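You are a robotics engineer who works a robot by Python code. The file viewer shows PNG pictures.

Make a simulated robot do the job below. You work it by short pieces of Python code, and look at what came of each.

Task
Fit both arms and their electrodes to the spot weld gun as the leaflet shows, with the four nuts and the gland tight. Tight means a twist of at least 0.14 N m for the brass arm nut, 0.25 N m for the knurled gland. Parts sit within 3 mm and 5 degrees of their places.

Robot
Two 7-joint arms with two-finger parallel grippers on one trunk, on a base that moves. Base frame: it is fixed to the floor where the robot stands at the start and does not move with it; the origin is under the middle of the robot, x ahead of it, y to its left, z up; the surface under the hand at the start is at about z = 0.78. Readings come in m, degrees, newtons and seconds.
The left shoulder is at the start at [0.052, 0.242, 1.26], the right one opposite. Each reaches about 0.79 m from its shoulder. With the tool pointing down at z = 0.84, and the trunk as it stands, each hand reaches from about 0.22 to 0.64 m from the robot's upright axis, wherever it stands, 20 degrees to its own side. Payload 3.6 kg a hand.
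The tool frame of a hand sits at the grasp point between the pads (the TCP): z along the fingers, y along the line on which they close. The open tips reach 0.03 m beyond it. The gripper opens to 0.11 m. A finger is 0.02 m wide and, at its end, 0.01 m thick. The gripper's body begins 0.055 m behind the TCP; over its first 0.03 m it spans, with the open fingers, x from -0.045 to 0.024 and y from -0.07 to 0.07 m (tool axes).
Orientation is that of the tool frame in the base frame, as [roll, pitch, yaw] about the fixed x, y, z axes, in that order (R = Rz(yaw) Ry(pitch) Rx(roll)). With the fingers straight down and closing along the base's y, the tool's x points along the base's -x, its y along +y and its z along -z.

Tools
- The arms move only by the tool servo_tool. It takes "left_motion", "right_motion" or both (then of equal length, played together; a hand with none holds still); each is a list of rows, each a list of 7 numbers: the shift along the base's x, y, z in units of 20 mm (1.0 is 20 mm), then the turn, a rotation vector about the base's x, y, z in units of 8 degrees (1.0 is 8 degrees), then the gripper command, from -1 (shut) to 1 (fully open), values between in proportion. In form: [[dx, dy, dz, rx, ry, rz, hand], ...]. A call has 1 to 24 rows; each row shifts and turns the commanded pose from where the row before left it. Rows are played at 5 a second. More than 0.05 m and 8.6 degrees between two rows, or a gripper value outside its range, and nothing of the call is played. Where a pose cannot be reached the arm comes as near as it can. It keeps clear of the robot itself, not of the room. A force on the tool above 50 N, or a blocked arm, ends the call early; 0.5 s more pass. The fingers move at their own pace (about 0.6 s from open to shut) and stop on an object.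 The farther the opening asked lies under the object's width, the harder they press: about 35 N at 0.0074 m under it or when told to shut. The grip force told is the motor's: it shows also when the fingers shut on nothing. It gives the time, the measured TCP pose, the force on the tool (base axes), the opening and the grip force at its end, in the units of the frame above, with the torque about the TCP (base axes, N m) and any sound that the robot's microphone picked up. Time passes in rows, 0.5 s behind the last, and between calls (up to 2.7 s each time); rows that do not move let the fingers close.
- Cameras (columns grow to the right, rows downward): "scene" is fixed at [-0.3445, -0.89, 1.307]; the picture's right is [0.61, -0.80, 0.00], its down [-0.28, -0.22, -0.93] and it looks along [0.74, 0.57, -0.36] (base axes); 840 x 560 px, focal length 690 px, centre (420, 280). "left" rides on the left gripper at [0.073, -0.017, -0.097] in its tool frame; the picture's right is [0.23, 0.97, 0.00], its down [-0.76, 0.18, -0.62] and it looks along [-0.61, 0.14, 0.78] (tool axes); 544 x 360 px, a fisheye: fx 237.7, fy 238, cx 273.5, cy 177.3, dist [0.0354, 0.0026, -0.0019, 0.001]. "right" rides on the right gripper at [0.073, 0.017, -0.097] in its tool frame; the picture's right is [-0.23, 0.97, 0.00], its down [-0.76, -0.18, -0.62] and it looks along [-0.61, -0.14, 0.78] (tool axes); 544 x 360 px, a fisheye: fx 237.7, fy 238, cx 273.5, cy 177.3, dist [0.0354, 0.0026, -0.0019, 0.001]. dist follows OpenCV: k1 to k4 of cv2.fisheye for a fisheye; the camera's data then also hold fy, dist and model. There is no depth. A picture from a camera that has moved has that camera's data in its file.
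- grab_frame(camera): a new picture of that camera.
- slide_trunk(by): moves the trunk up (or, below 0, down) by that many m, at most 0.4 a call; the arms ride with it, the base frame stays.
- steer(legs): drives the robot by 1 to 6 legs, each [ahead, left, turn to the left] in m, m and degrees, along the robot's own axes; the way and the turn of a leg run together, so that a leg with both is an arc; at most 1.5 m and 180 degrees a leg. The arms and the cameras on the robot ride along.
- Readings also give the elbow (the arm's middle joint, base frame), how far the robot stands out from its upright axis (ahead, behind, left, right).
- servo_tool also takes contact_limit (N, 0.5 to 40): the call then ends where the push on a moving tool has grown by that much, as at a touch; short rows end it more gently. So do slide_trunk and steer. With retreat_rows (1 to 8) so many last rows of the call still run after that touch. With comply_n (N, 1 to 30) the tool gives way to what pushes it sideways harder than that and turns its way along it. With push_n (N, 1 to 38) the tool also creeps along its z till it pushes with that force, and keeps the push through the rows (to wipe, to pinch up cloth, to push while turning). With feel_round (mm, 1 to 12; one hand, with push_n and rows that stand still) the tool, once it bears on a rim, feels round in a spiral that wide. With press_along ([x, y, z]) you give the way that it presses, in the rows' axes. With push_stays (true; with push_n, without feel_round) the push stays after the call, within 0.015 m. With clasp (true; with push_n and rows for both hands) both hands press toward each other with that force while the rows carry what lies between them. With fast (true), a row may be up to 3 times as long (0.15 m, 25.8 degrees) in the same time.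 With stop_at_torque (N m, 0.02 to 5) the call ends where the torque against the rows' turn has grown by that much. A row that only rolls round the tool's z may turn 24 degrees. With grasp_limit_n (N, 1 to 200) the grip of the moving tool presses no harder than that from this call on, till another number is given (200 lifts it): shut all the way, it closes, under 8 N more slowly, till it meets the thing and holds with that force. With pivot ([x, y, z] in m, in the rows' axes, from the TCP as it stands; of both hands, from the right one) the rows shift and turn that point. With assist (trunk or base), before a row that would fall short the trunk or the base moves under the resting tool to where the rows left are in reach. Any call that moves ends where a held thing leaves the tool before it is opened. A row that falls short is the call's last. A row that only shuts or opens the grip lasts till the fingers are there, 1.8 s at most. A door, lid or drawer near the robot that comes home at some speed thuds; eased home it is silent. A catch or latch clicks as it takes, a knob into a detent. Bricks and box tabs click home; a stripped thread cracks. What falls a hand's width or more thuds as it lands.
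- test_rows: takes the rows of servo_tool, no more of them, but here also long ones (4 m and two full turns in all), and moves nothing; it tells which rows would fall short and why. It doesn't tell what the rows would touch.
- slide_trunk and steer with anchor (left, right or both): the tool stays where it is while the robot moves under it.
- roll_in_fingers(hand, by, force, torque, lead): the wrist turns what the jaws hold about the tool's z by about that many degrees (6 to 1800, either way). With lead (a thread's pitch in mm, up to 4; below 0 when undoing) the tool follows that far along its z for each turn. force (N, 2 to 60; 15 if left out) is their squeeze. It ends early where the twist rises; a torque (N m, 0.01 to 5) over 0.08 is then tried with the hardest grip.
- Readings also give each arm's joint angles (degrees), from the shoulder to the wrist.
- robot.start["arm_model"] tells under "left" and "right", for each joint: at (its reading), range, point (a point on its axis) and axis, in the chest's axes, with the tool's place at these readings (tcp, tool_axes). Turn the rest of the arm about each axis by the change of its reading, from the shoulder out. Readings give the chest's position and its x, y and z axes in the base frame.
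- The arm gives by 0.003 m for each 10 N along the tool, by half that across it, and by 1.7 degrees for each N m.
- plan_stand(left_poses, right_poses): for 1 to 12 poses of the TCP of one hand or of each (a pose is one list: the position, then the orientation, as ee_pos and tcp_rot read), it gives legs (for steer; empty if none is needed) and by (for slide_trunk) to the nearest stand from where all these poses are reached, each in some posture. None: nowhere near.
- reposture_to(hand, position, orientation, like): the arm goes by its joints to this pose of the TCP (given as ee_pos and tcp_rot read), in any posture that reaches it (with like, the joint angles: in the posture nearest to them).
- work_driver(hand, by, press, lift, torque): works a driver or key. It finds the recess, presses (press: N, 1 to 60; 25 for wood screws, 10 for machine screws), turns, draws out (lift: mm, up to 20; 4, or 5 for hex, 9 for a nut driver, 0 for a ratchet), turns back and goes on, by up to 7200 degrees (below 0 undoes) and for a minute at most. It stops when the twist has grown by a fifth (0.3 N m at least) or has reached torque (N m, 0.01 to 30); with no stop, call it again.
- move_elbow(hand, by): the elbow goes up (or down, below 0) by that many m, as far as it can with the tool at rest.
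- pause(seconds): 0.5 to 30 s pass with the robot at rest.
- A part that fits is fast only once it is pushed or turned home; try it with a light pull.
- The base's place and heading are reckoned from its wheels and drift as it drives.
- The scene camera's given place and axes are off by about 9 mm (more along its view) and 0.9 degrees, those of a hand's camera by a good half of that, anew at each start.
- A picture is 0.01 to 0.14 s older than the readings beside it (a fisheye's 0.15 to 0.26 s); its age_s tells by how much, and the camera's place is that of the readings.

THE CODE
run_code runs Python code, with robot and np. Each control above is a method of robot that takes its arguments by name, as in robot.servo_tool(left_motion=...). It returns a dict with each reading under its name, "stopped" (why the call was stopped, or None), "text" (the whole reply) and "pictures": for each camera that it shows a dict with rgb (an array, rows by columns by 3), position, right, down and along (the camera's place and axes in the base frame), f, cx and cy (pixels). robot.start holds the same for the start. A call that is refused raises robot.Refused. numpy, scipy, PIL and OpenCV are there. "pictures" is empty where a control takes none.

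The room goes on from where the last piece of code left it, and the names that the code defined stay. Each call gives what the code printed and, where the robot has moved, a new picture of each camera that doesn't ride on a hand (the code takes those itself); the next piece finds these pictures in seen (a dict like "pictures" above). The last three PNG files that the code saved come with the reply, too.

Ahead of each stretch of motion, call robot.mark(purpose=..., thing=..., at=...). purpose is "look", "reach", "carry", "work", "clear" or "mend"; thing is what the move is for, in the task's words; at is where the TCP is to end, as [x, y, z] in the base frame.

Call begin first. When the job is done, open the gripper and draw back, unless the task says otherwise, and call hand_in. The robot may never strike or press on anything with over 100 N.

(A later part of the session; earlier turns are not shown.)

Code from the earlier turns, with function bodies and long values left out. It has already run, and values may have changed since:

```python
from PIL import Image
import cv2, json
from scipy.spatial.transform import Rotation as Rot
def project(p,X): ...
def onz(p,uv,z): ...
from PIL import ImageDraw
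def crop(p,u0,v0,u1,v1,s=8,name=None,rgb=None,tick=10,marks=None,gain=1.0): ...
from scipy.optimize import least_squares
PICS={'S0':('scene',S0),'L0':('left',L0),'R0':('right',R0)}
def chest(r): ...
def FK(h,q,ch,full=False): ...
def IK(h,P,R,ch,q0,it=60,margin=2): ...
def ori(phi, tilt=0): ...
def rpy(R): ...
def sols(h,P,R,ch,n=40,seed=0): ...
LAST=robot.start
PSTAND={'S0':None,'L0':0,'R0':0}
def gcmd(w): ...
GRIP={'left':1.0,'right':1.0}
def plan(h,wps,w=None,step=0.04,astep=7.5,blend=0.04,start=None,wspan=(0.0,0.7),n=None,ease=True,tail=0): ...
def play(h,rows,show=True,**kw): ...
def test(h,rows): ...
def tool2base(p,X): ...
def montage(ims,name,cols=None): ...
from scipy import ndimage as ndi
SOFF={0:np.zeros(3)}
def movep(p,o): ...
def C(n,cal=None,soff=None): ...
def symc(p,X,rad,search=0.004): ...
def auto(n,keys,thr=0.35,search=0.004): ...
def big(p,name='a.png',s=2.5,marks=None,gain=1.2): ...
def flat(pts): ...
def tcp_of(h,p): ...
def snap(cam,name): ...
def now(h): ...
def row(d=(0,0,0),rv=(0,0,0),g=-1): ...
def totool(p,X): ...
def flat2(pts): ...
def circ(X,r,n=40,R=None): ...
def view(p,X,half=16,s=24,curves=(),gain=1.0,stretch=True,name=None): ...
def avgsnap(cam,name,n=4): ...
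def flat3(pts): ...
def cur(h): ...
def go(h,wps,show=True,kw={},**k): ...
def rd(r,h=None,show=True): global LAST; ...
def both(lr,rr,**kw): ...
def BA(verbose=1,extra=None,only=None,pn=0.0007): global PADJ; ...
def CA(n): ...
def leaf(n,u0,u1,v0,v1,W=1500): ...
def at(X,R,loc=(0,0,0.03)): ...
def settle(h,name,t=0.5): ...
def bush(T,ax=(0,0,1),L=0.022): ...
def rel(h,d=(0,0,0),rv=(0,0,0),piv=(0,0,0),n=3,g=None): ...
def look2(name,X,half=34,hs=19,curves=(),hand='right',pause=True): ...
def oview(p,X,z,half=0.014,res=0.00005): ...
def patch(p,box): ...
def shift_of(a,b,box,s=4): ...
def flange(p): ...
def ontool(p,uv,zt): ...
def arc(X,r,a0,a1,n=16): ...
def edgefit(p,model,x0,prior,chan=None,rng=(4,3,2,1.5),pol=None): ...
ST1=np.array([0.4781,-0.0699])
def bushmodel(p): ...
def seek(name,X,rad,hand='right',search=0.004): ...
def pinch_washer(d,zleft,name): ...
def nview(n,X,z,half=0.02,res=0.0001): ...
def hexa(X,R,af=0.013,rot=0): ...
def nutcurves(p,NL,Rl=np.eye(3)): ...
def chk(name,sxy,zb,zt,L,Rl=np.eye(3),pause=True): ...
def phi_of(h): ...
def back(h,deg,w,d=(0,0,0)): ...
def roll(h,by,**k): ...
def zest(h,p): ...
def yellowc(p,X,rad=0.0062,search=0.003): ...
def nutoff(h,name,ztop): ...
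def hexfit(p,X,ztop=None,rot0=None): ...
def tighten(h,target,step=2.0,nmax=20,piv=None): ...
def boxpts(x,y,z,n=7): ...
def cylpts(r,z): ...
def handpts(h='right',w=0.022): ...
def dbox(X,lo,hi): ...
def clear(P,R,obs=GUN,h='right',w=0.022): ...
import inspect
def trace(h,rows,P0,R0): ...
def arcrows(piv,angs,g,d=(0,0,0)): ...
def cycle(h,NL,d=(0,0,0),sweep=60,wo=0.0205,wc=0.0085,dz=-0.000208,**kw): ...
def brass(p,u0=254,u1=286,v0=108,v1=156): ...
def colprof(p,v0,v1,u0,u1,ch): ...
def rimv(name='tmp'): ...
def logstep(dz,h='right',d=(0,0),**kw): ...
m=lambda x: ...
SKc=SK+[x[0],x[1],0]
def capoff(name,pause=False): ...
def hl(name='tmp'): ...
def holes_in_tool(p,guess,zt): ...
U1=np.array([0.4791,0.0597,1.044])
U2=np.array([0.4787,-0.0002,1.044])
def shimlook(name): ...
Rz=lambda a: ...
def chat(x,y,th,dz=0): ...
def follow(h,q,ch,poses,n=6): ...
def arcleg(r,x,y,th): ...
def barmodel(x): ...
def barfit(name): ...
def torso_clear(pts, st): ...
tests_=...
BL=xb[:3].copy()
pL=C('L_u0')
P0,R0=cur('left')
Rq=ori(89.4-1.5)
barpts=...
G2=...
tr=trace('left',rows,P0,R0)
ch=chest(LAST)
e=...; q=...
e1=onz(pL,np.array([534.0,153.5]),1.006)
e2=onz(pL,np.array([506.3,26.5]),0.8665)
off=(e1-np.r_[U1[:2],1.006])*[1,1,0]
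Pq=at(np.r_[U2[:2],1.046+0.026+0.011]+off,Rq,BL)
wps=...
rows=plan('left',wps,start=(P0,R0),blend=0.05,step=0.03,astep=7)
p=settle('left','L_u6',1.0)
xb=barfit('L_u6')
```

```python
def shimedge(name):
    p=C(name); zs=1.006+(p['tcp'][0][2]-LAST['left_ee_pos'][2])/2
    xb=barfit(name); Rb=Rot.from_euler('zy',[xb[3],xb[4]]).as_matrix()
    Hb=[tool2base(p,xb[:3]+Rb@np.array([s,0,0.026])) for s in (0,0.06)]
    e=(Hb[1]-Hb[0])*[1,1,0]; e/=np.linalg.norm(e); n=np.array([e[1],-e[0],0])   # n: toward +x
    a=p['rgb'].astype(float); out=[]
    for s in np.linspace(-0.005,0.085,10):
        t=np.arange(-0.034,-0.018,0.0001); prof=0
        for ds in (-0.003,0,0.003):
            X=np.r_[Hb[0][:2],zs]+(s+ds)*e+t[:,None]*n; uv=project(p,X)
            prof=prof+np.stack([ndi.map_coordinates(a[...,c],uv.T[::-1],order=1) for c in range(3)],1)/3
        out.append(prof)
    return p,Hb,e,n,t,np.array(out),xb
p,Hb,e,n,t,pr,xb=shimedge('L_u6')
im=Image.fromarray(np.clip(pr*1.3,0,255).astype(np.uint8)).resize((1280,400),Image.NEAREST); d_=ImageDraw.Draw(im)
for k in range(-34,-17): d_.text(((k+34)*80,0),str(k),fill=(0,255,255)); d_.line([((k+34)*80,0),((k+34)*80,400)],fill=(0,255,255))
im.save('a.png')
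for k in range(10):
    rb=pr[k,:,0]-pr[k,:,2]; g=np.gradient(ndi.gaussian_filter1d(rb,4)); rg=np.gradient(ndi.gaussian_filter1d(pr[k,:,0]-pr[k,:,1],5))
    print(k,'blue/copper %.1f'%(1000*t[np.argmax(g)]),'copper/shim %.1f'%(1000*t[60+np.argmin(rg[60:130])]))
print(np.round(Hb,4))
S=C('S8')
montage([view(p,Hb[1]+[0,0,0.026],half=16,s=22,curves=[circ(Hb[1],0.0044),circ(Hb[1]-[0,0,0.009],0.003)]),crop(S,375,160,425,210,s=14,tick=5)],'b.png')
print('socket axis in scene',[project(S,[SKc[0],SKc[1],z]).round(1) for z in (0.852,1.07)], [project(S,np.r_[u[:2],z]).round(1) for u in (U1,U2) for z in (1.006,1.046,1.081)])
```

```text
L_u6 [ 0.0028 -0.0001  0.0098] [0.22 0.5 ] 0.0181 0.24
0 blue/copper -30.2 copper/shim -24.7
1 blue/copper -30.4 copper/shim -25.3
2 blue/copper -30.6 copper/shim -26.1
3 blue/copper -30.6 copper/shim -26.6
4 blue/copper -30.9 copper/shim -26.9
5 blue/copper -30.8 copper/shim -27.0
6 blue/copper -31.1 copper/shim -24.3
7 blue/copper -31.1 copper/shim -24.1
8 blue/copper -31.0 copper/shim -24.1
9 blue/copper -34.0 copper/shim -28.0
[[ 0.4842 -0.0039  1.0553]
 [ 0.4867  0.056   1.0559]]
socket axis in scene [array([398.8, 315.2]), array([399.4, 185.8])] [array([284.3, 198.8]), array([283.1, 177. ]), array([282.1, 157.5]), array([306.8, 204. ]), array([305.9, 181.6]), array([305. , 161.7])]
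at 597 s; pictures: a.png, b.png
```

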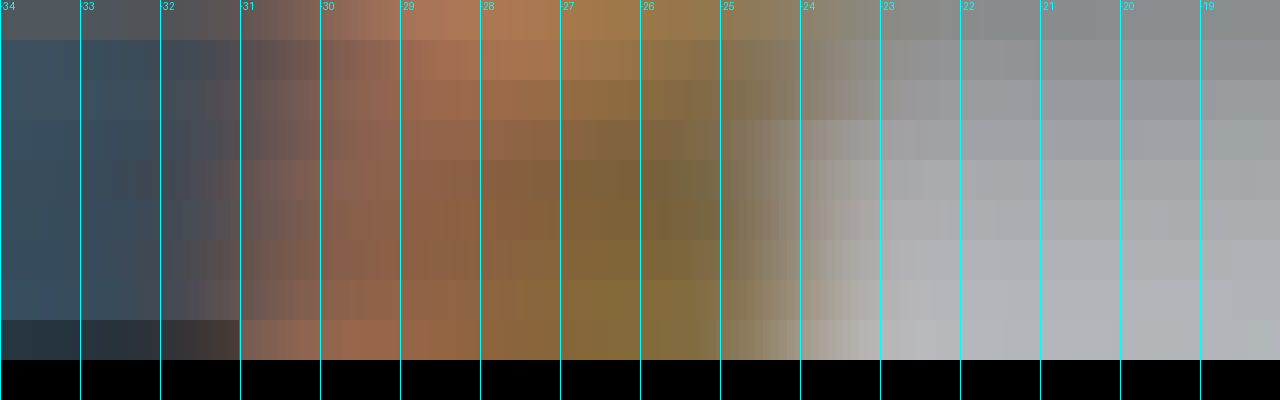

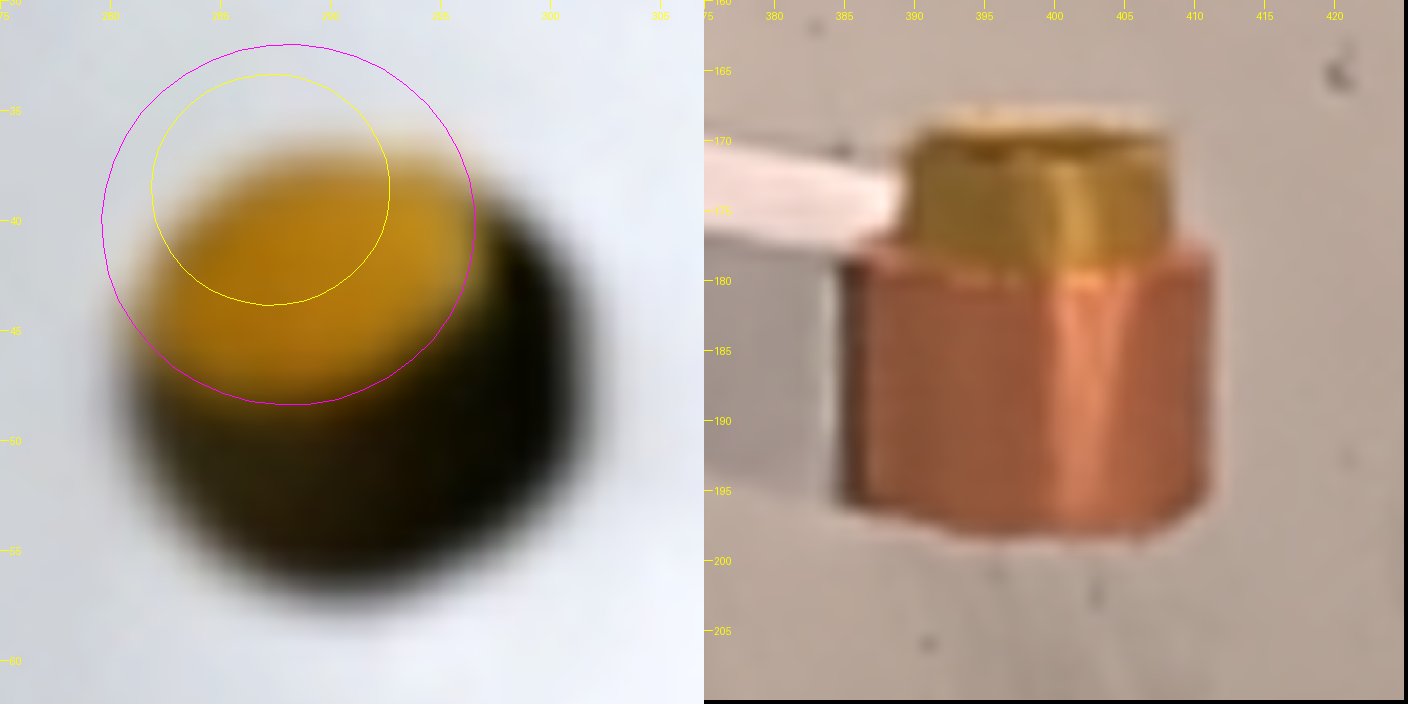

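```python
X=onz(p,np.array([[216,100.3],[226,102.2]]),0.968); print('blue front s',((X-Hb[0])@e).round(4))
piv=(Hb[0]+Hb[1])/2-p['tcp'][0]; piv[2]=0
r=play('left',rel('left',d=(-0.0048,-0.005,-0.005),rv=(0,0,0.6),piv=piv,n=3)+[row()])
def barlook(name,pause=True):
    p=settle('left',name) if pause else (avgsnap('left',name) and C(name))
    p,Hb,e,n,t,pr,xb=shimedge(name)
    ed=[t[np.argmax(np.gradient(ndi.gaussian_filter1d(pr[k,:,0]-pr[k,:,2],4)))] for k in range(9)]
    ss=np.linspace(-0.005,0.085,10)[:9]; c=np.polyfit(ss,ed,1); print('block edge at s=.03: %.1f mm, yaw %.2f'%(1000*np.polyval(c,0.03),-np.degrees(c[0])),np.round(Hb,4),LAST['left_force'],LAST['left_wrist_torque'])
    avgsnap('scene','S8',n=6); S=C('S8')
    montage([view(p,Hb[1]+[0,0,0.026],half=16,s=20,curves=[circ(Hb[1],0.0044),circ(np.r_[Hb[1][:2],1.046],0.003)]),crop(S,270,150,320,200,s=12.8,tick=5),crop(S,375,165,425,215,s=12.8,tick=5)],'a.png'); return p,Hb
p,Hb=barlook('L_u7')
```

```text
blue front s [-0.0177 -0.0178]
t=597.5 left P [ 0.4788 -0.0133  1.0866] rpy [-179.5, 0.0, 88.4] F [0.2, 0.1, -14.9] T [-0.04, -0.01, -0.01] w 0.0357 gf 35.0 q [106, 67, -98, 130, -120, 107, 164] el [0.55 0.27 1.29]
  | left joints allow a turn about the tool's z of: [340.0, -10.0]
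L_u7 [ 0.0028 -0.0001  0.0099] [0.17 0.83] 0.0182 0.24
block edge at s=.03: -25.6 mm, yaw -0.03 [[ 0.4778 -0.0111  1.051 ]
 [ 0.4797  0.0488  1.0519]] [-0.3, 0.1, -14.5] [-0.02, 0.02, 0.01]
at 598 s; pictures: scene, a.png
```

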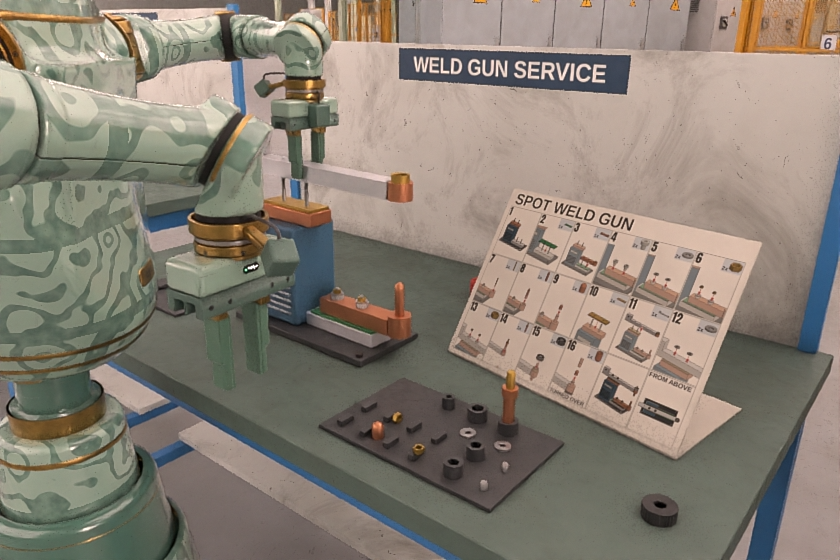

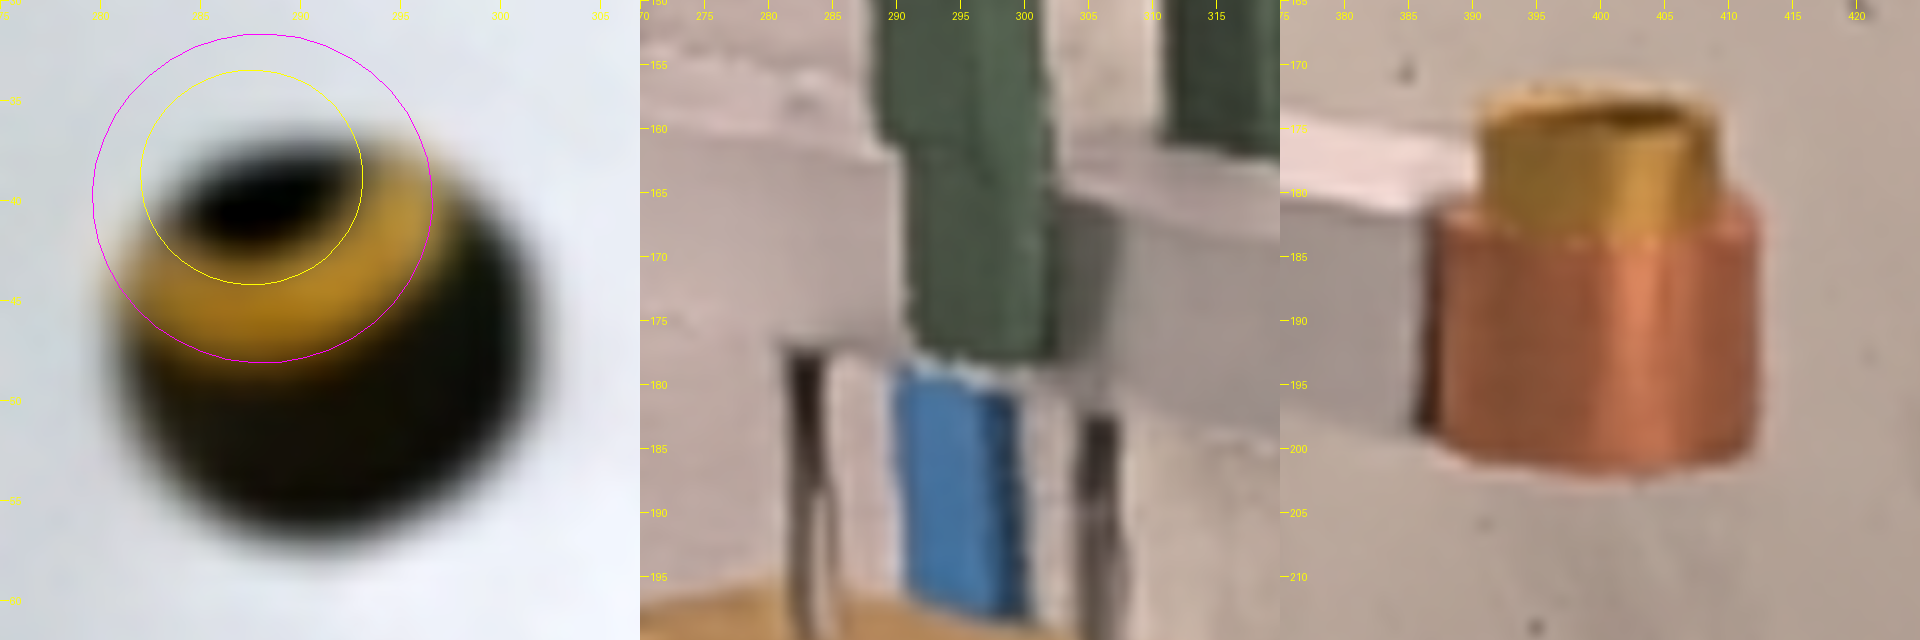

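```python
def studfit(p,Hb,zt=1.0455):
    a=cv2.GaussianBlur(p['rgb'].astype(np.float32),(0,0),0.4); R_=a[...,0]-a[...,2]
    c=np.array([286.5,37.5]); pts=[];pts2=[]
    for th in np.radians(np.arange(10,135,8)):
        rr=np.arange(1,14,0.1); q=c+rr[:,None]*[np.cos(th),np.sin(th)]; v=ndi.map_coordinates(R_,q.T[::-1],order=3); k=np.argmax(v); h=v[k]/2
        i=k
        while i>0 and v[i]>h: i-=1
        j=k
        while j<len(v)-1 and v[j]>h: j+=1
        pts.append(q[i]); pts2.append(q[j])
    X=onz(p,np.array(pts),zt); X2=onz(p,np.array(pts2),Hb[1][2])
    for r0 in(0.0035,0.004):
        s=least_squares(lambda c:(np.linalg.norm(X[:,:2]-c,axis=1)-r0)*1000,Hb[1][:2]); print('r',r0,'stud-hole',((s.x-Hb[1][:2])*1000).round(2),np.std(s.fun).round(2))
    s=least_squares(lambda c:(np.linalg.norm(X2[3:-3,:2]-c,axis=1)-0.0044)*1000,Hb[1][:2]); print('hole bottom',((s.x-Hb[1][:2])*1000).round(2))
studfit(p,Hb)
```

```text
r 0.0035 stud-hole [-0.39  1.17] 0.06
r 0.004 stud-hole [-0.65  1.68] 0.13
hole bottom [-0.03 -0.25]
at 598 s; pictures: none, as the robot has not moved
```

```python
r=play('left',[row((-0.0003,0.0014,-0.0005)),row((0,0,-0.0015))]+[row((0,0,-0.0015))]*7,contact_limit=6)
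p,Hb=barlook('L_u8',pause=False); studfit(p,Hb)
```

```text
t=600.3 left P [ 0.4775 -0.0116  1.075 ] rpy [-179.5, 0.0, 88.3] F [1.3, 0.2, -16.7] T [-0.04, -0.02, 0.03] w 0.0357 gf 35.5 q [104, 67, -99, 130, -121, 106, 165] el [0.55 0.27 1.28]
  | left joints allow a turn about the tool's z of: [340.0, -10.0]
L_u8 [ 0.0027 -0.0001  0.01  ] [0.18 0.39] 0.0182 0.26
block edge at s=.03: -24.8 mm, yaw 0.01 [[ 0.4758 -0.0099  1.0391]
 [ 0.4777  0.0501  1.0396]] [1.3, 0.2, -16.7] [-0.04, -0.02, 0.03]
r 0.0035 stud-hole [ 0.74 -0.31] 0.84
r 0.004 stud-hole [0.55 0.2 ] 0.92
hole bottom [-0.18 -0.52]
at 600 s; pictures: scene, a.png
```

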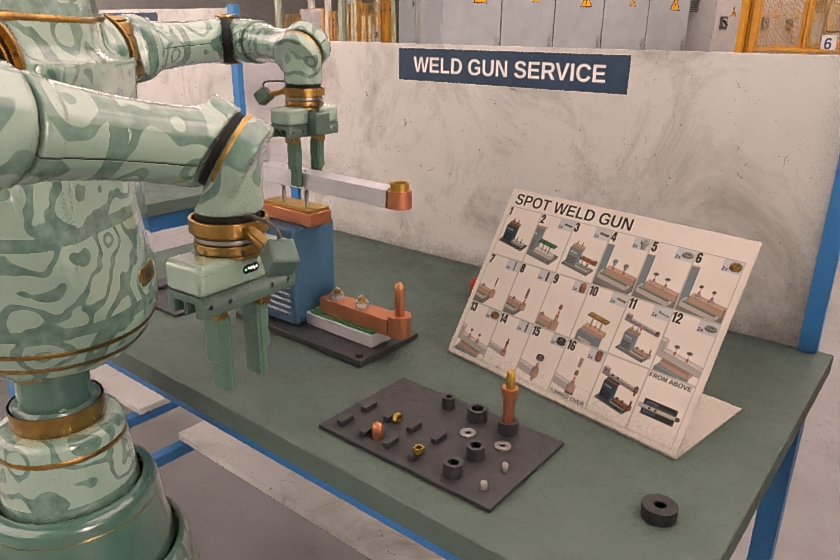

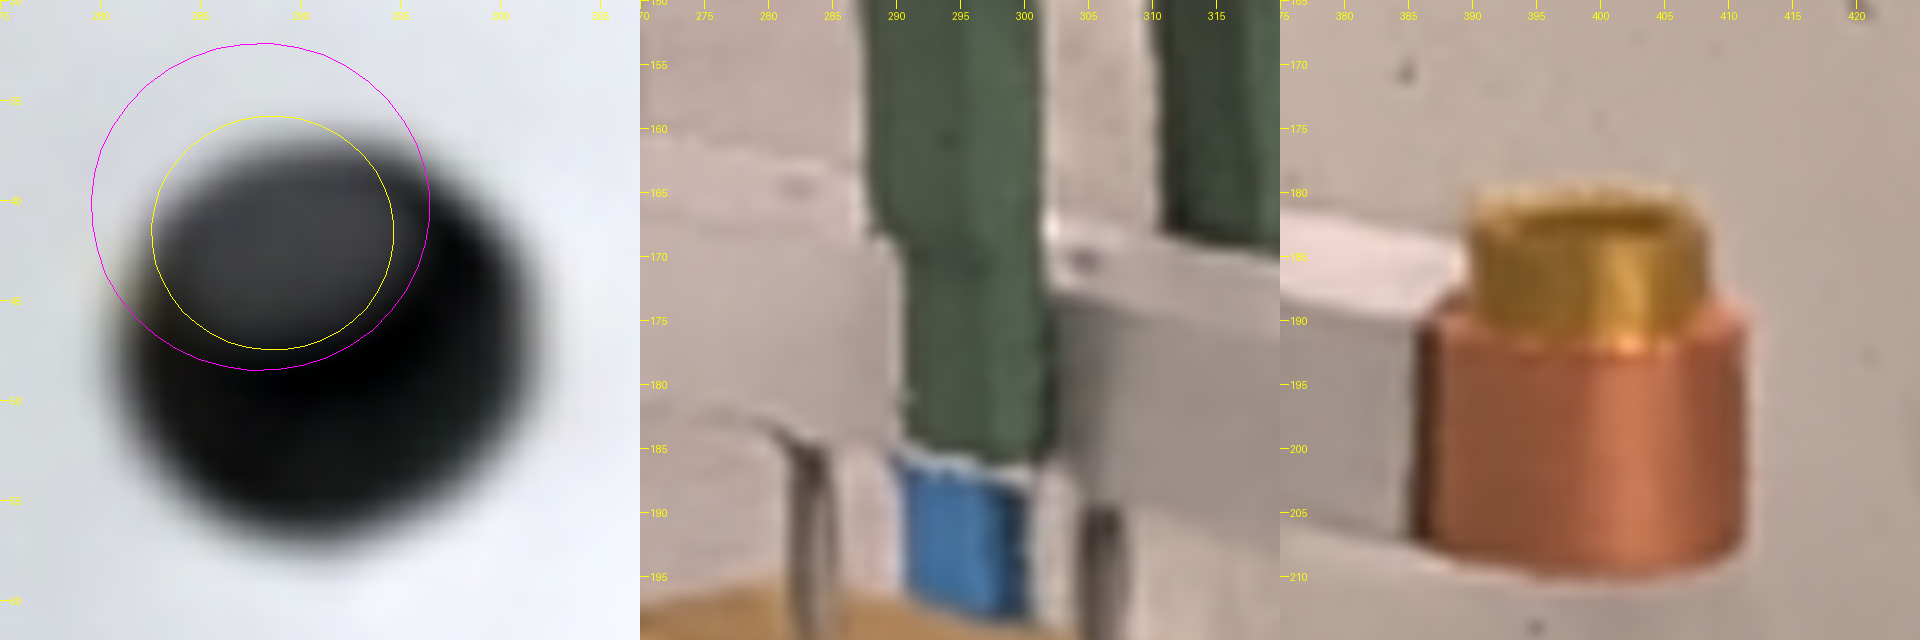

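```python
r=play('left',[row((0.0005,0,-0.004))]+[row((0,0,-0.005))]*5+[row((0,0,-0.002))]*7,contact_limit=13)
avgsnap('left','L_u9'); p=C('L_u9'); avgsnap('scene','S8',n=6); S=C('S8')
montage([crop(p,230,20,330,180,s=5,tick=10),crop(S,250,160,420,250,s=7,tick=10)],'a.png')
```

```text
t=603.3 left P [ 0.4779 -0.0126  1.0398] rpy [-179.7, 0.0, 88.4] F [-0.3, 1.1, -12.7] T [-0.09, -0.02, 0.04] w 0.0357 gf 35.2 q [99, 67, -100, 130, -124, 101, 167] el [0.55 0.27 1.26]
  | left joints allow a turn about the tool's z of: [350.0, -10.0]
  | stopped in row 13 (left hand): the force on the tool changed by as much as was asked; the commanded pose now lies on the row's line, as far along as the tool got
at 603 s; pictures: scene
```

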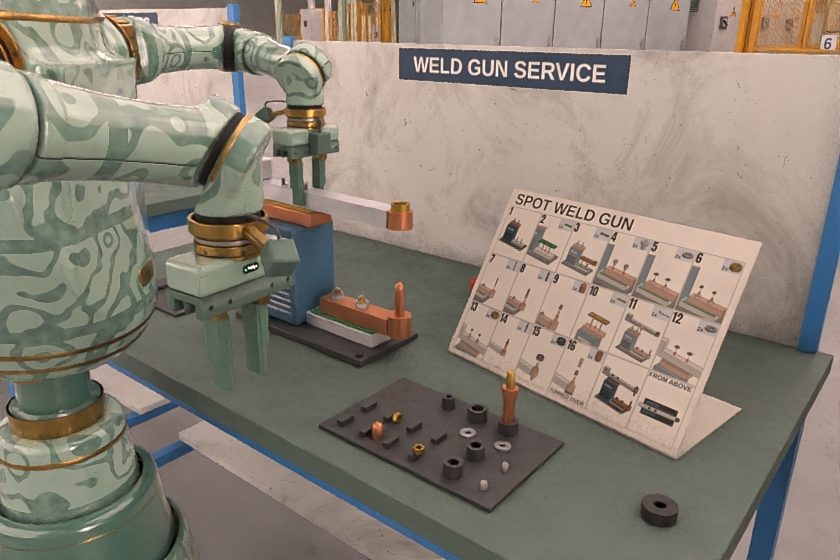

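```python
r=play('left',[row((0,0,-0.0015))]*2,show=True)
P0,R0=cur('left')
robot.mark(purpose='clear',thing='upper arm',at=(P0+[0,0,0.09]).tolist())
GRIP['left']=gcmd(0.056)
rows=[row(g=gcmd(0.056))]*2+plan('left',[(P0+[-0.0,0.0,0.092],R0)],start=(P0,R0),step=0.03)
r=play('left',rows)
avgsnap('left','L_u10'); big(C('L_u10'),'b.png')
leg=arcleg(LAST,0.028,-0.072,6.3); print(leg)
robot.mark(purpose='reach',thing='third washer',at=[0.3468,-0.4464,0.815])
if not r['stopped']:
    r=rd(robot.steer(legs=[leg])); print(r['robot x, y, heading'],r['stopped'])
    STAND=3; SOFF[3]=np.zeros(3); SOFF[2]=np.zeros(3)
p=settle('right','R_w0'); big(p,'c.png')
avgsnap('scene','S8',n=6); S=C('S8'); crop(S,230,150,420,250,s=8,tick=10,name='a.png')
```

```text
t=603.8 left P [ 0.4777 -0.0126  1.0396] rpy [-180.0, 0.1, 88.4] F [0.4, 1.8, -8.7] T [-0.21, -0.15, 0.04] w 0.0357 gf 35.5 q [99, 67, -100, 130, -124, 101, 168] el [0.55 0.27 1.26]
  | left joints allow a turn about the tool's z of: [350.0, -10.0]
t=606.8 left P [ 0.4772 -0.0116  1.13  ] rpy [-179.6, -0.1, 88.6] F [-0.1, -0.6, 0.3] T [-0.02, -0.02, -0.01] w 0.0558 gf 0.1 q [109, 67, -94, 129, -117, 115, 160] el [0.55 0.27 1.29]
  | left joints allow a turn about the tool's z of: [330.0, -10.0]
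[0.04219909431672937, -0.12996091674031285, 53.099999999999994]
t=609.5 left P [0.3543 0.2347 1.1292] rpy [-179.7, -0.1, 140.8] F [-0.4, 0.3, 0.0] T [0.06, 0.01, 0.02] w 0.0558 gf 0.0 q [109, 67, -94, 129, -117, 115, 160] el [0.17 0.46 1.29]
t=609.5 right P [ 0.3772 -0.358   1.0104] rpy [179.9, 0.3, -34.4] F [0.6, -0.4, 0.6] T [0.0, -0.01, -0.02] w 0.0303 gf 0.1 q [106, 77, -115, 135, 109, -93, -54] el [ 0.23 -0.6   1.27]
[0.0238, -0.071, 5.4] None
at 610 s; pictures: scene, b.png, c.png, a.png
```

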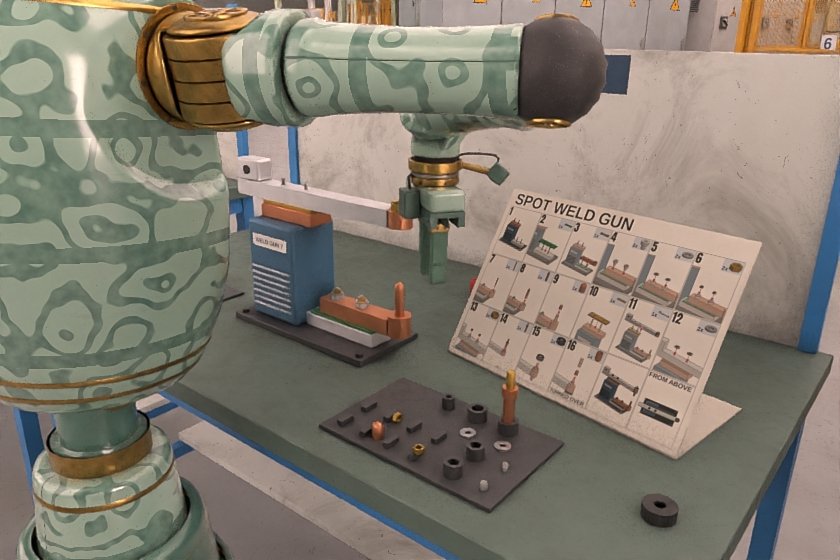

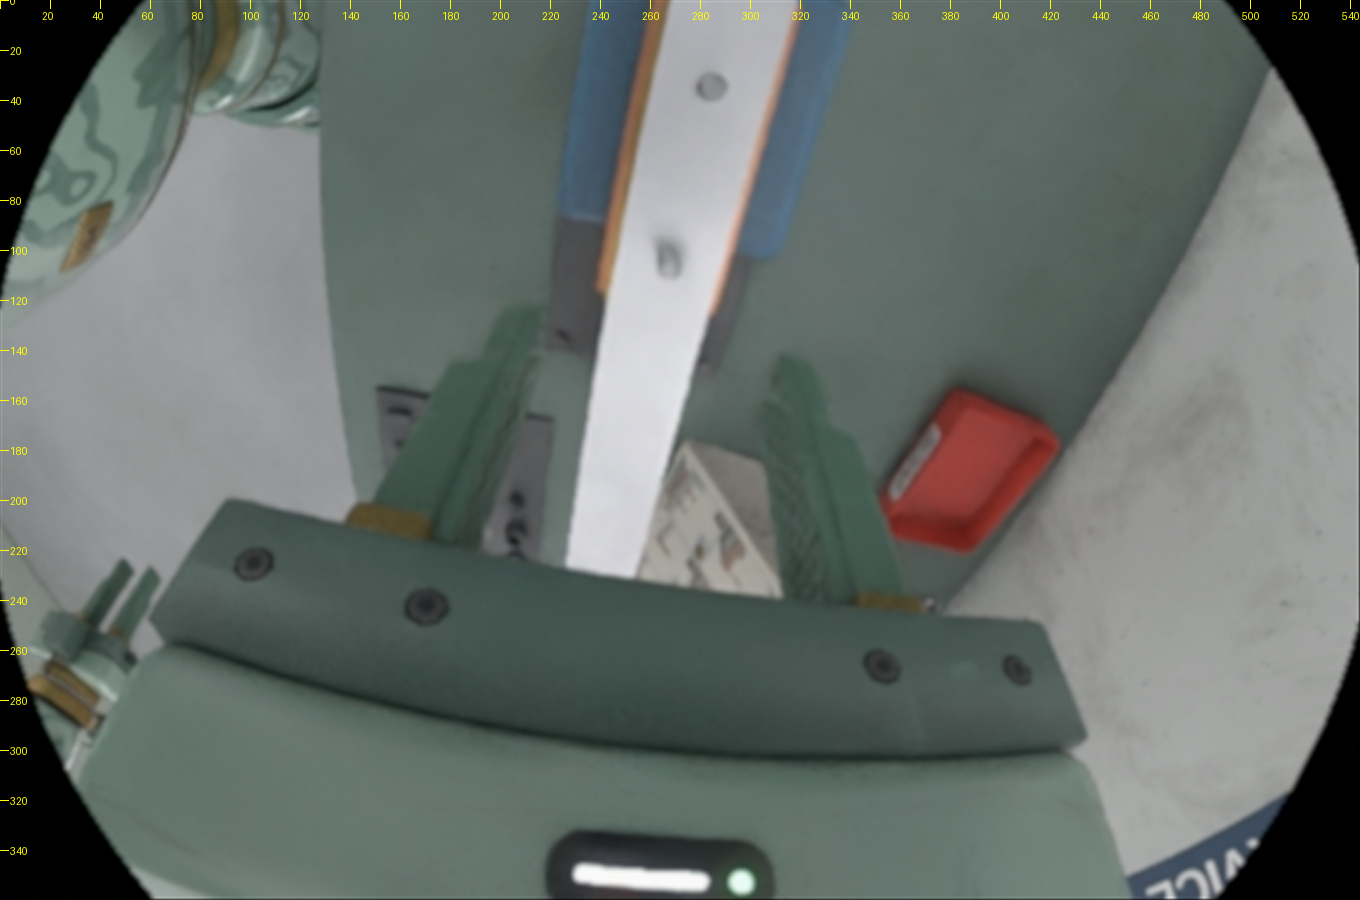

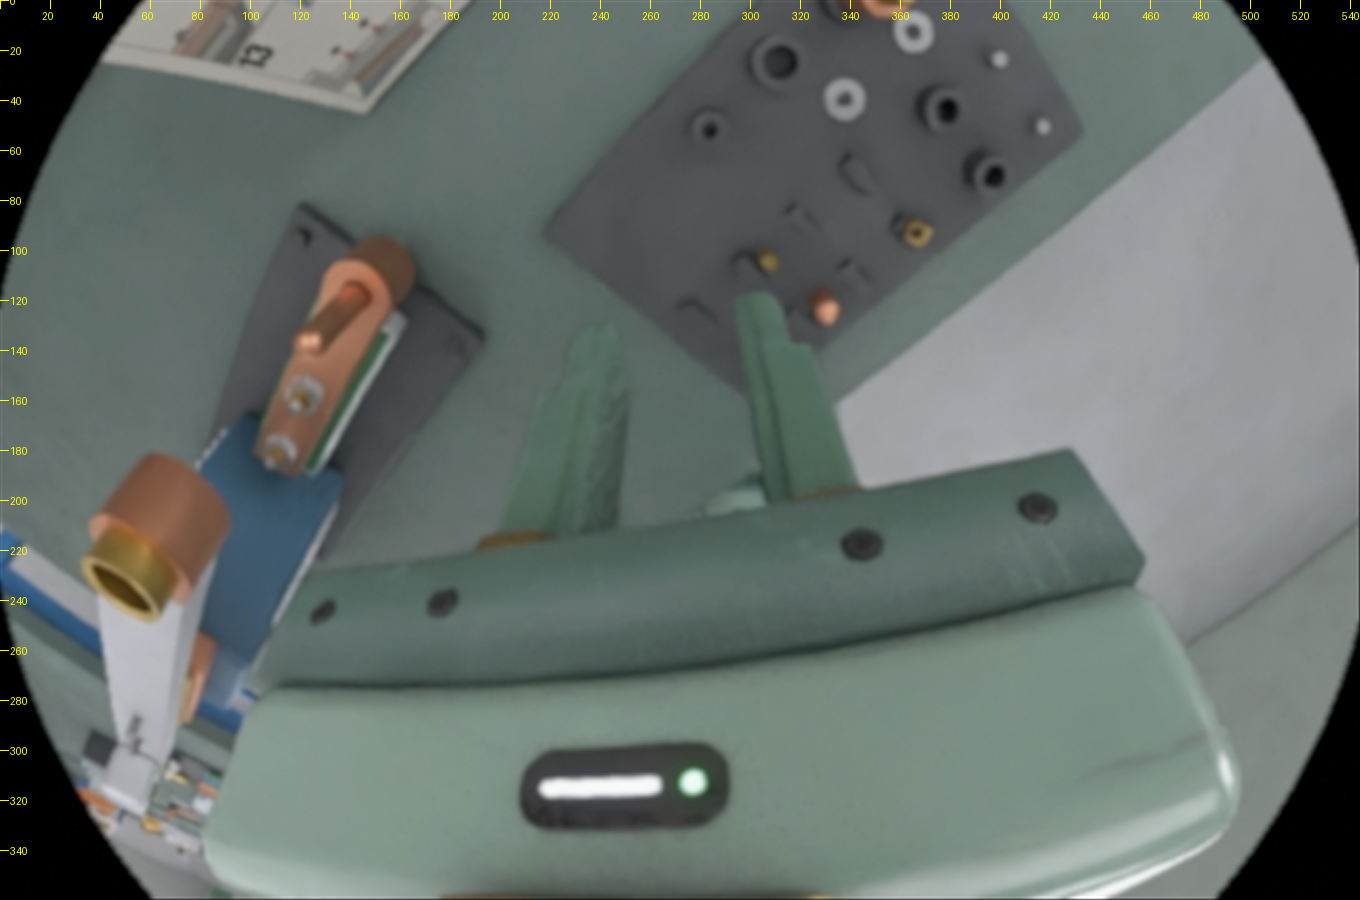

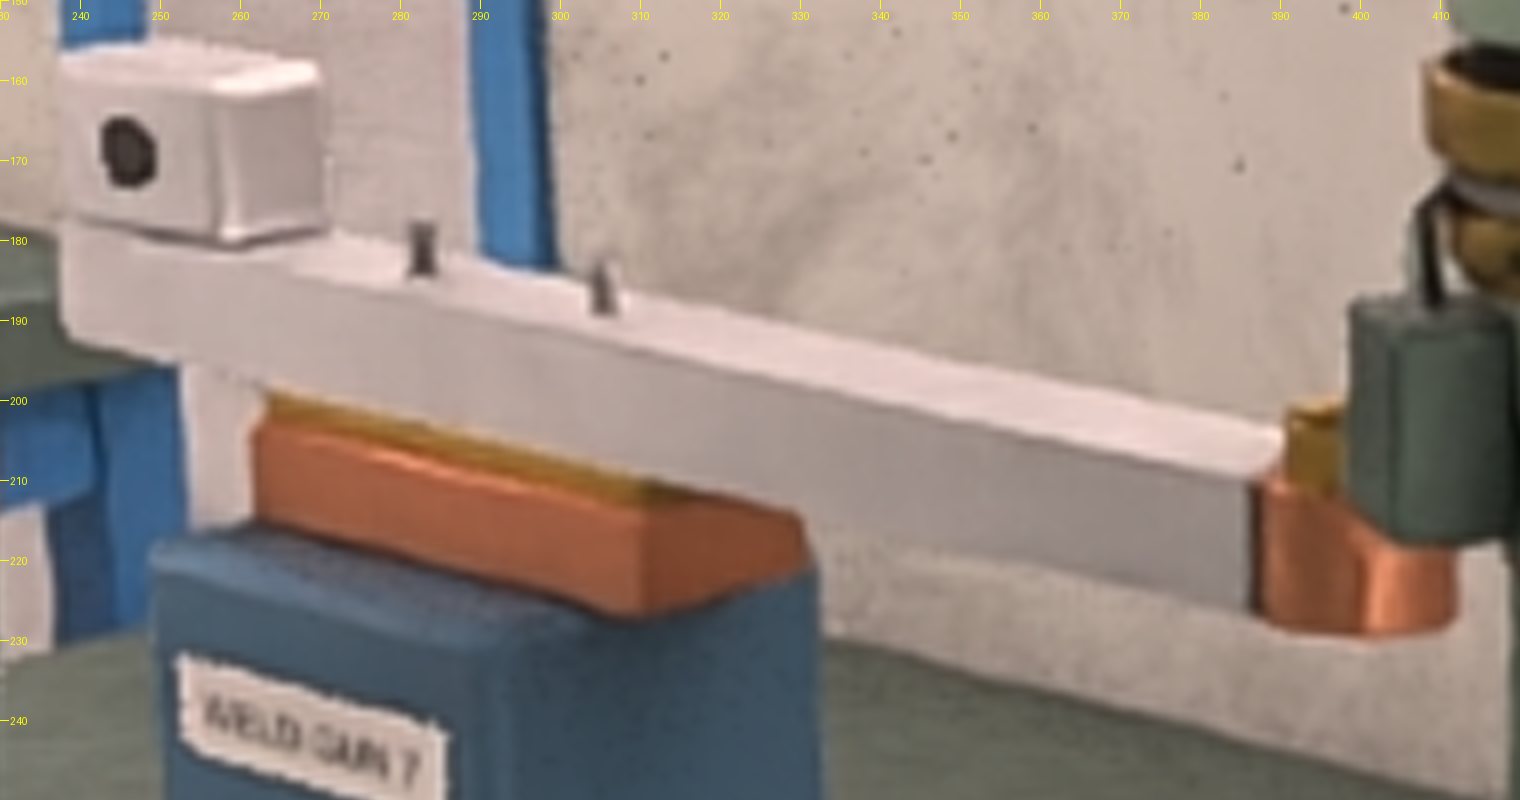

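```python
p=C('R_w0')
K=[((338,39.5),(0.3468,-0.4464,0.787),0.009),((365,12.6),(0.350,-0.4996,0.787),0.009),((283.8,52),(0.3872,-0.3842,0.80),0.007),((312.5,24.3),(0.3858,-0.435,0.80),0.012),((366.7,93),(0.262,-0.429,0.7977),0.006),((120.7,159.5),(0.4774,-0.1299,0.860),0.008)]
A=[];B=[]
for uv,X,rad in K:
    Y0=onz(p,np.array(uv,float),X[2]); uv2,f,Y=symc(p,Y0,rad,0.002); A.append(X[:2]); B.append(Y[:2]); print(uv2.round(1),Y.round(4),((Y-X)*1000).round(1),round(f,2))
Y=onz(p,np.array([123.6,136.3]),0.907); print('lower cap',Y.round(4))
A=np.array(A+[(0.4772,-0.2145)]);B=np.array(B+[Y[:2]])
s=least_squares(lambda o:((np.c_[A,0*A[:,0]]@Rz(np.degrees(o[2])).T)[:,:2]+o[:2]-B).ravel()*1000,[0,0,0]); o3=s.x; print(o3,np.degrees(o3[2]),s.fun.round(1))
def to3(X): X=np.array(X,float); return Rz(np.degrees(o3[2]))@X+[o3[0],o3[1],0]
print('U1',to3(U1),'U2',to3(U2),'SK',to3([0.4772,-0.2145,0.852]))
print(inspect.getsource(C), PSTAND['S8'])
```

```text
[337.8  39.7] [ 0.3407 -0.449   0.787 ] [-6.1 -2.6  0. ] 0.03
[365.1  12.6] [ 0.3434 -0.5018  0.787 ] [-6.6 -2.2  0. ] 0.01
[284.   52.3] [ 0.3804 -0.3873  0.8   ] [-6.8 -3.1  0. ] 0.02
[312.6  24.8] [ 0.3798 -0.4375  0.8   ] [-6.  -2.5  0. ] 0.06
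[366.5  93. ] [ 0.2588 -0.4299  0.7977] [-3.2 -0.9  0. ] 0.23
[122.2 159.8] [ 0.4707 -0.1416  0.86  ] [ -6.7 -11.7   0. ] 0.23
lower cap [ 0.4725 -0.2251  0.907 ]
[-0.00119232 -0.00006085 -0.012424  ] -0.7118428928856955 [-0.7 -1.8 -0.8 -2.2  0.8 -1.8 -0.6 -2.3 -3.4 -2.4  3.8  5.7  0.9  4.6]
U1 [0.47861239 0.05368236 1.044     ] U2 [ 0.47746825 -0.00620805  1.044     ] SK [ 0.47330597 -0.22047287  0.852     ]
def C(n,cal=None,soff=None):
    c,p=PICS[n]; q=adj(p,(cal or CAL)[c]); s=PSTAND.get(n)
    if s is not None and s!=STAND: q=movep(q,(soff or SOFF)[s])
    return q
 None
at 610 s; pictures: none, as the robot has not moved
```

```python
SOFF[1]=np.array([-0.0064,-0.0026,0.0])
def snap(cam,name):
    r=robot.grab_frame(camera=cam); p=r['pictures'][cam]
    if cam!='scene': p['tcp']=tcp_of(cam,p); p['w']=LAST[cam+'_grip_width']
    PICS[name]=(cam,p); PSTAND[name]=1 if cam=='scene' else STAND
    return p
wB=np.array([0.3407,-0.449,0.787]); Rw=ori(355)
P0,R0=cur('right')
Ph=np.r_[wB[:2],0.829]
rows=plan('right',[(Ph+[-0.003,0.005,0.07],Rw),(Ph,Rw)],start=(P0,R0),blend=0.03,step=0.032,w=0.034); test('right',rows)
robot.mark(purpose='reach',thing='third washer',at=[wB[0],wB[1],0.815])
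r=play('right',rows)
p,Y,d=seek('R_w1',wB,0.009)
view(p,wB,half=50,s=10,curves=[circ(Y,0.011)],name='a.png')
```

```text
TEST 9 every row is in reach
t=612.9 right P [ 0.3414 -0.45    0.8315] rpy [-180.0, 0.4, -5.1] F [0.5, -0.6, 0.5] T [-0.01, 0.0, -0.02] w 0.0337 gf 0.3 q [80, 79, -125, 116, 75, -57, -105] el [ 0.2  -0.6   1.22]
  | right joints allow a turn about the tool's z of: [270.0, -70.0]
cam tcp [ 0.3406 -0.4502  0.8283] [-179.9    0.3   -5.1] read [0.3413, -0.45, 0.8312] part [ 0.3409 -0.45    0.787 ] q 0.01 d [ 0.0003  0.0002 -0.0413]
at 613 s; pictures: scene, a.png
```

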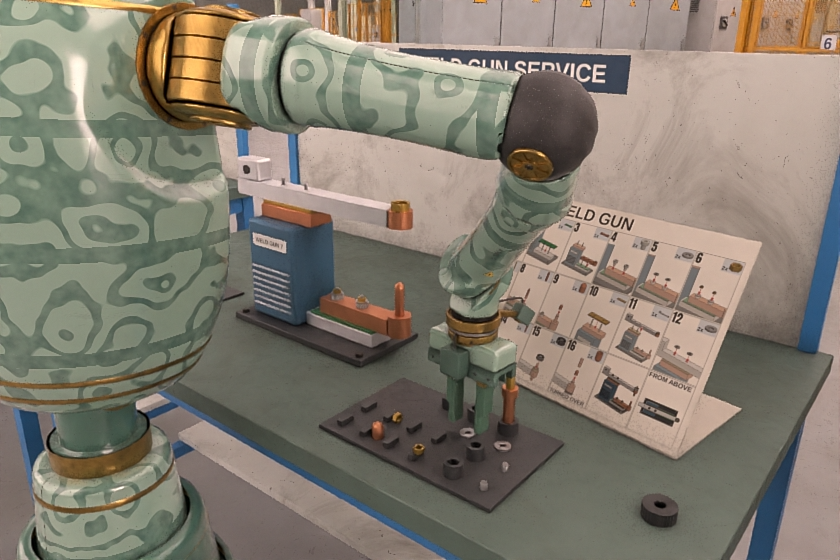

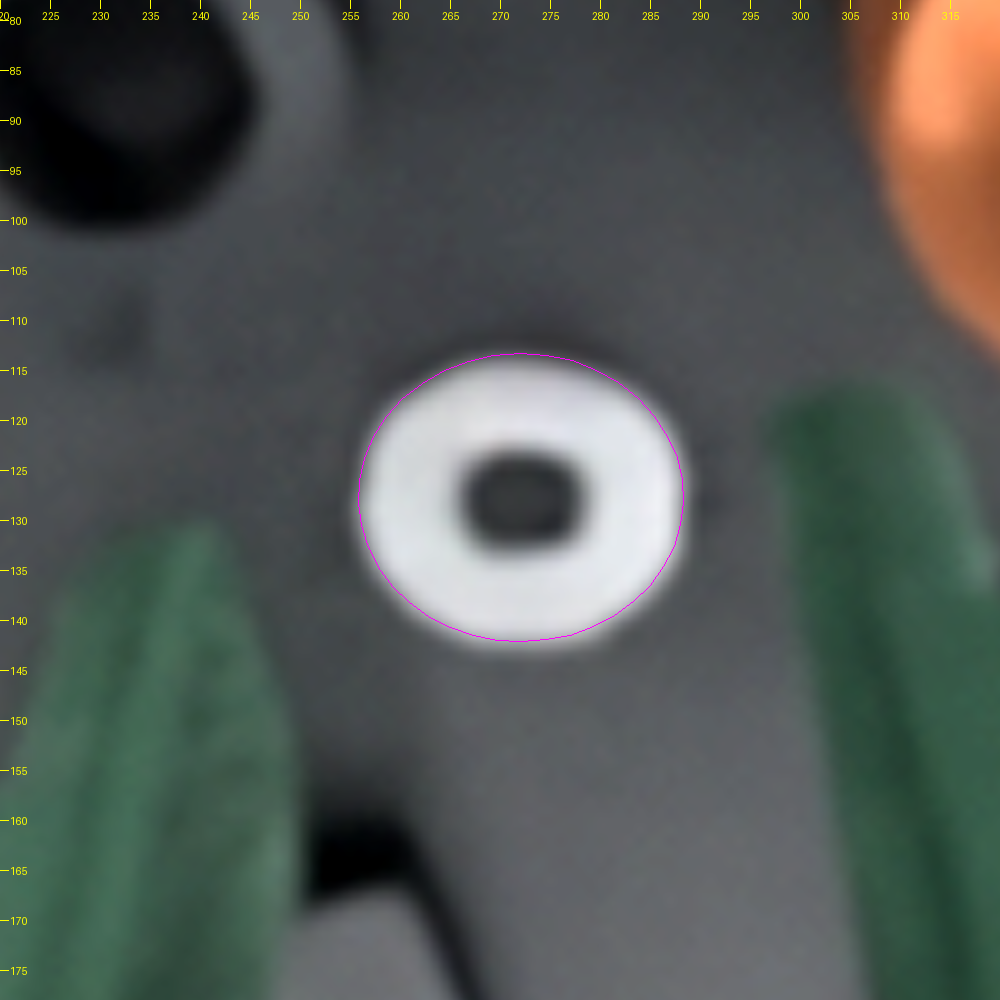

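```python
WL=pinch_washer(d,0.015,'R_w2')
def obst():
    o=SOFF[1]; f=lambda a:(a[0]+o[0],a[1]+o[1],a[2])
    return [(f(a),f(b)) for a,b in [((0.43,-0.022,0.79),(0.527,0.11,0.973)),((0.452,-0.036,0.973),(0.506,0.098,1.007)),((0.456,-0.237,1.003),(0.499,0.165,1.033)),((0.458,0.105,1.03),(0.50,0.165,1.073)),((0.458,-0.233,1.03),(0.496,-0.196,1.056)),((0.455,-0.236,0.79),(0.499,-0.03,0.868)),((0.467,-0.225,0.85),(0.487,-0.204,0.91))]]
def handall(h='right',w=0.022): return np.concatenate([handpts(h,w),boxpts((-0.01,0.01),(w/2,w/2+0.01),(0,0.03),3),boxpts((-0.01,0.01),(-w/2-0.01,-w/2),(0,0.03),3)])
def clr(tr,w=0.022,obs=None):
    H=handall('right',w); obs=obs or obst(); return [round(float(min(dbox(P+H@R.T,*b).min() for b in obs)),3) for P,R in tr]
if LAST['right_grip_width']>0.019:
    u2=U2+[-0.0064,-0.003,0.002]; Rs=ori(305)
    P0,R0=cur('right'); Ph=at(u2+[0,0,0.016],Rs,WL)
    rows=plan('right',[(P0+[0,0,0.10],R0),(np.array([0.37,-0.30,1.06]),ori(330)),(Ph+[-0.02,-0.05,0.03],Rs),(Ph,Rs)],start=(P0,R0),blend=0.06,step=0.04)
    print(len(rows),clr(trace('right',rows,P0,R0))); test('right',rows)
```

```text
t=615.2 right P [ 0.342  -0.4502  0.8163] rpy [-180.0, 0.4, -5.1] F [-0.1, -0.7, 0.7] T [-0.04, 0.0, -0.02] w 0.0337 gf 0.3 q [78, 77, -125, 114, 74, -54, -105] el [ 0.21 -0.6   1.21]
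  | right joints allow a turn about the tool's z of: [280.0, -70.0]
  | stopped in row 6 (right hand): the force on the tool changed by as much as was asked; the commanded pose now lies on the row's line, as far along as the tool got
t=617.2 right P [ 0.342  -0.4477  0.8162] rpy [-180.0, 0.4, -5.1] F [-0.3, 1.3, 1.3] T [0.01, 0.0, 0.0] w 0.0208 gf 13.7 q [78, 77, -125, 114, 73, -54, -104] el [ 0.21 -0.6   1.21]
  | right joints allow a turn about the tool's z of: [280.0, -70.0]
in hand [272.3 139.3] [-0.0006 -0.0002  0.028 ] 0.03
18 [0.168, 0.169, 0.174, 0.165, 0.149, 0.125, 0.1, 0.08, 0.065, 0.063, 0.044, 0.033, 0.032, 0.035, 0.043, 0.05, 0.046, 0.034, 0.027]
TEST 18 every row is in reach
at 617 s; pictures: scene
```

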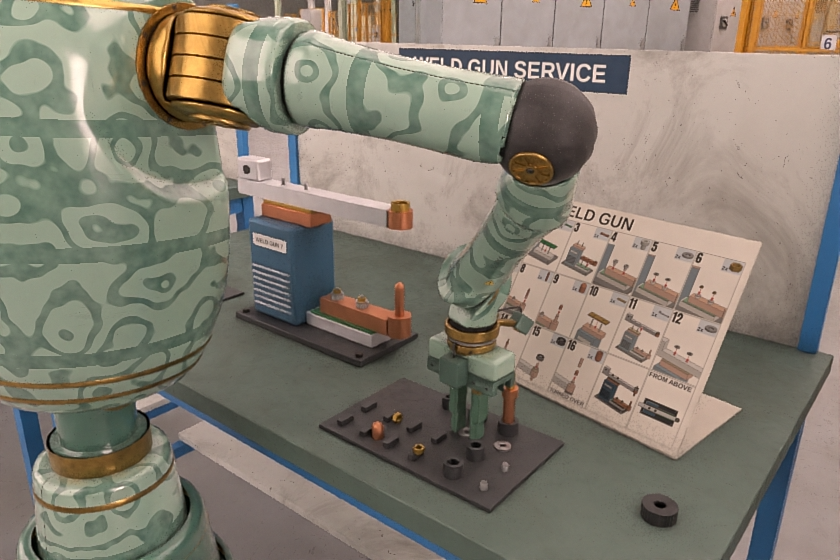

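```python
robot.mark(purpose='carry',thing='third washer',at=(Ph-[0,0,0.028]).tolist())
r=play('right',rows)
p=settle('right','R_w3'); big(p,'b.png'); W=tool2base(p,WL)
p=look2('R_w3',u2+[0,0,0.005],half=40,hs=22,curves=[circ(W,0.011),circ(W,0.0042),circ(u2,0.003),circ(u2-[0,0,0.014],0.004)],pause=False)
```

```text
t=621.3 right P [ 0.473  -0.0033  1.0894] rpy [-180.0, -0.1, -54.4] F [-0.4, 0.0, 0.1] T [0.02, -0.03, 0.01] w 0.0208 gf 13.0 q [107, 6, -101, 86, 132, -98, -13] el [ 0.41 -0.29  1.32]
  | right joints allow a turn about the tool's z of: [220.0, -190.0]
cam tcp [ 0.4708 -0.0042  1.0884] [-179.89   -0.27  -54.48] read [0.4731, -0.0036, 1.0892] F [0.6, 0.8, -0.5] T [0.02, 0.01, 0.02] w 0.0208
at 622 s; pictures: scene, b.png, a.png
```

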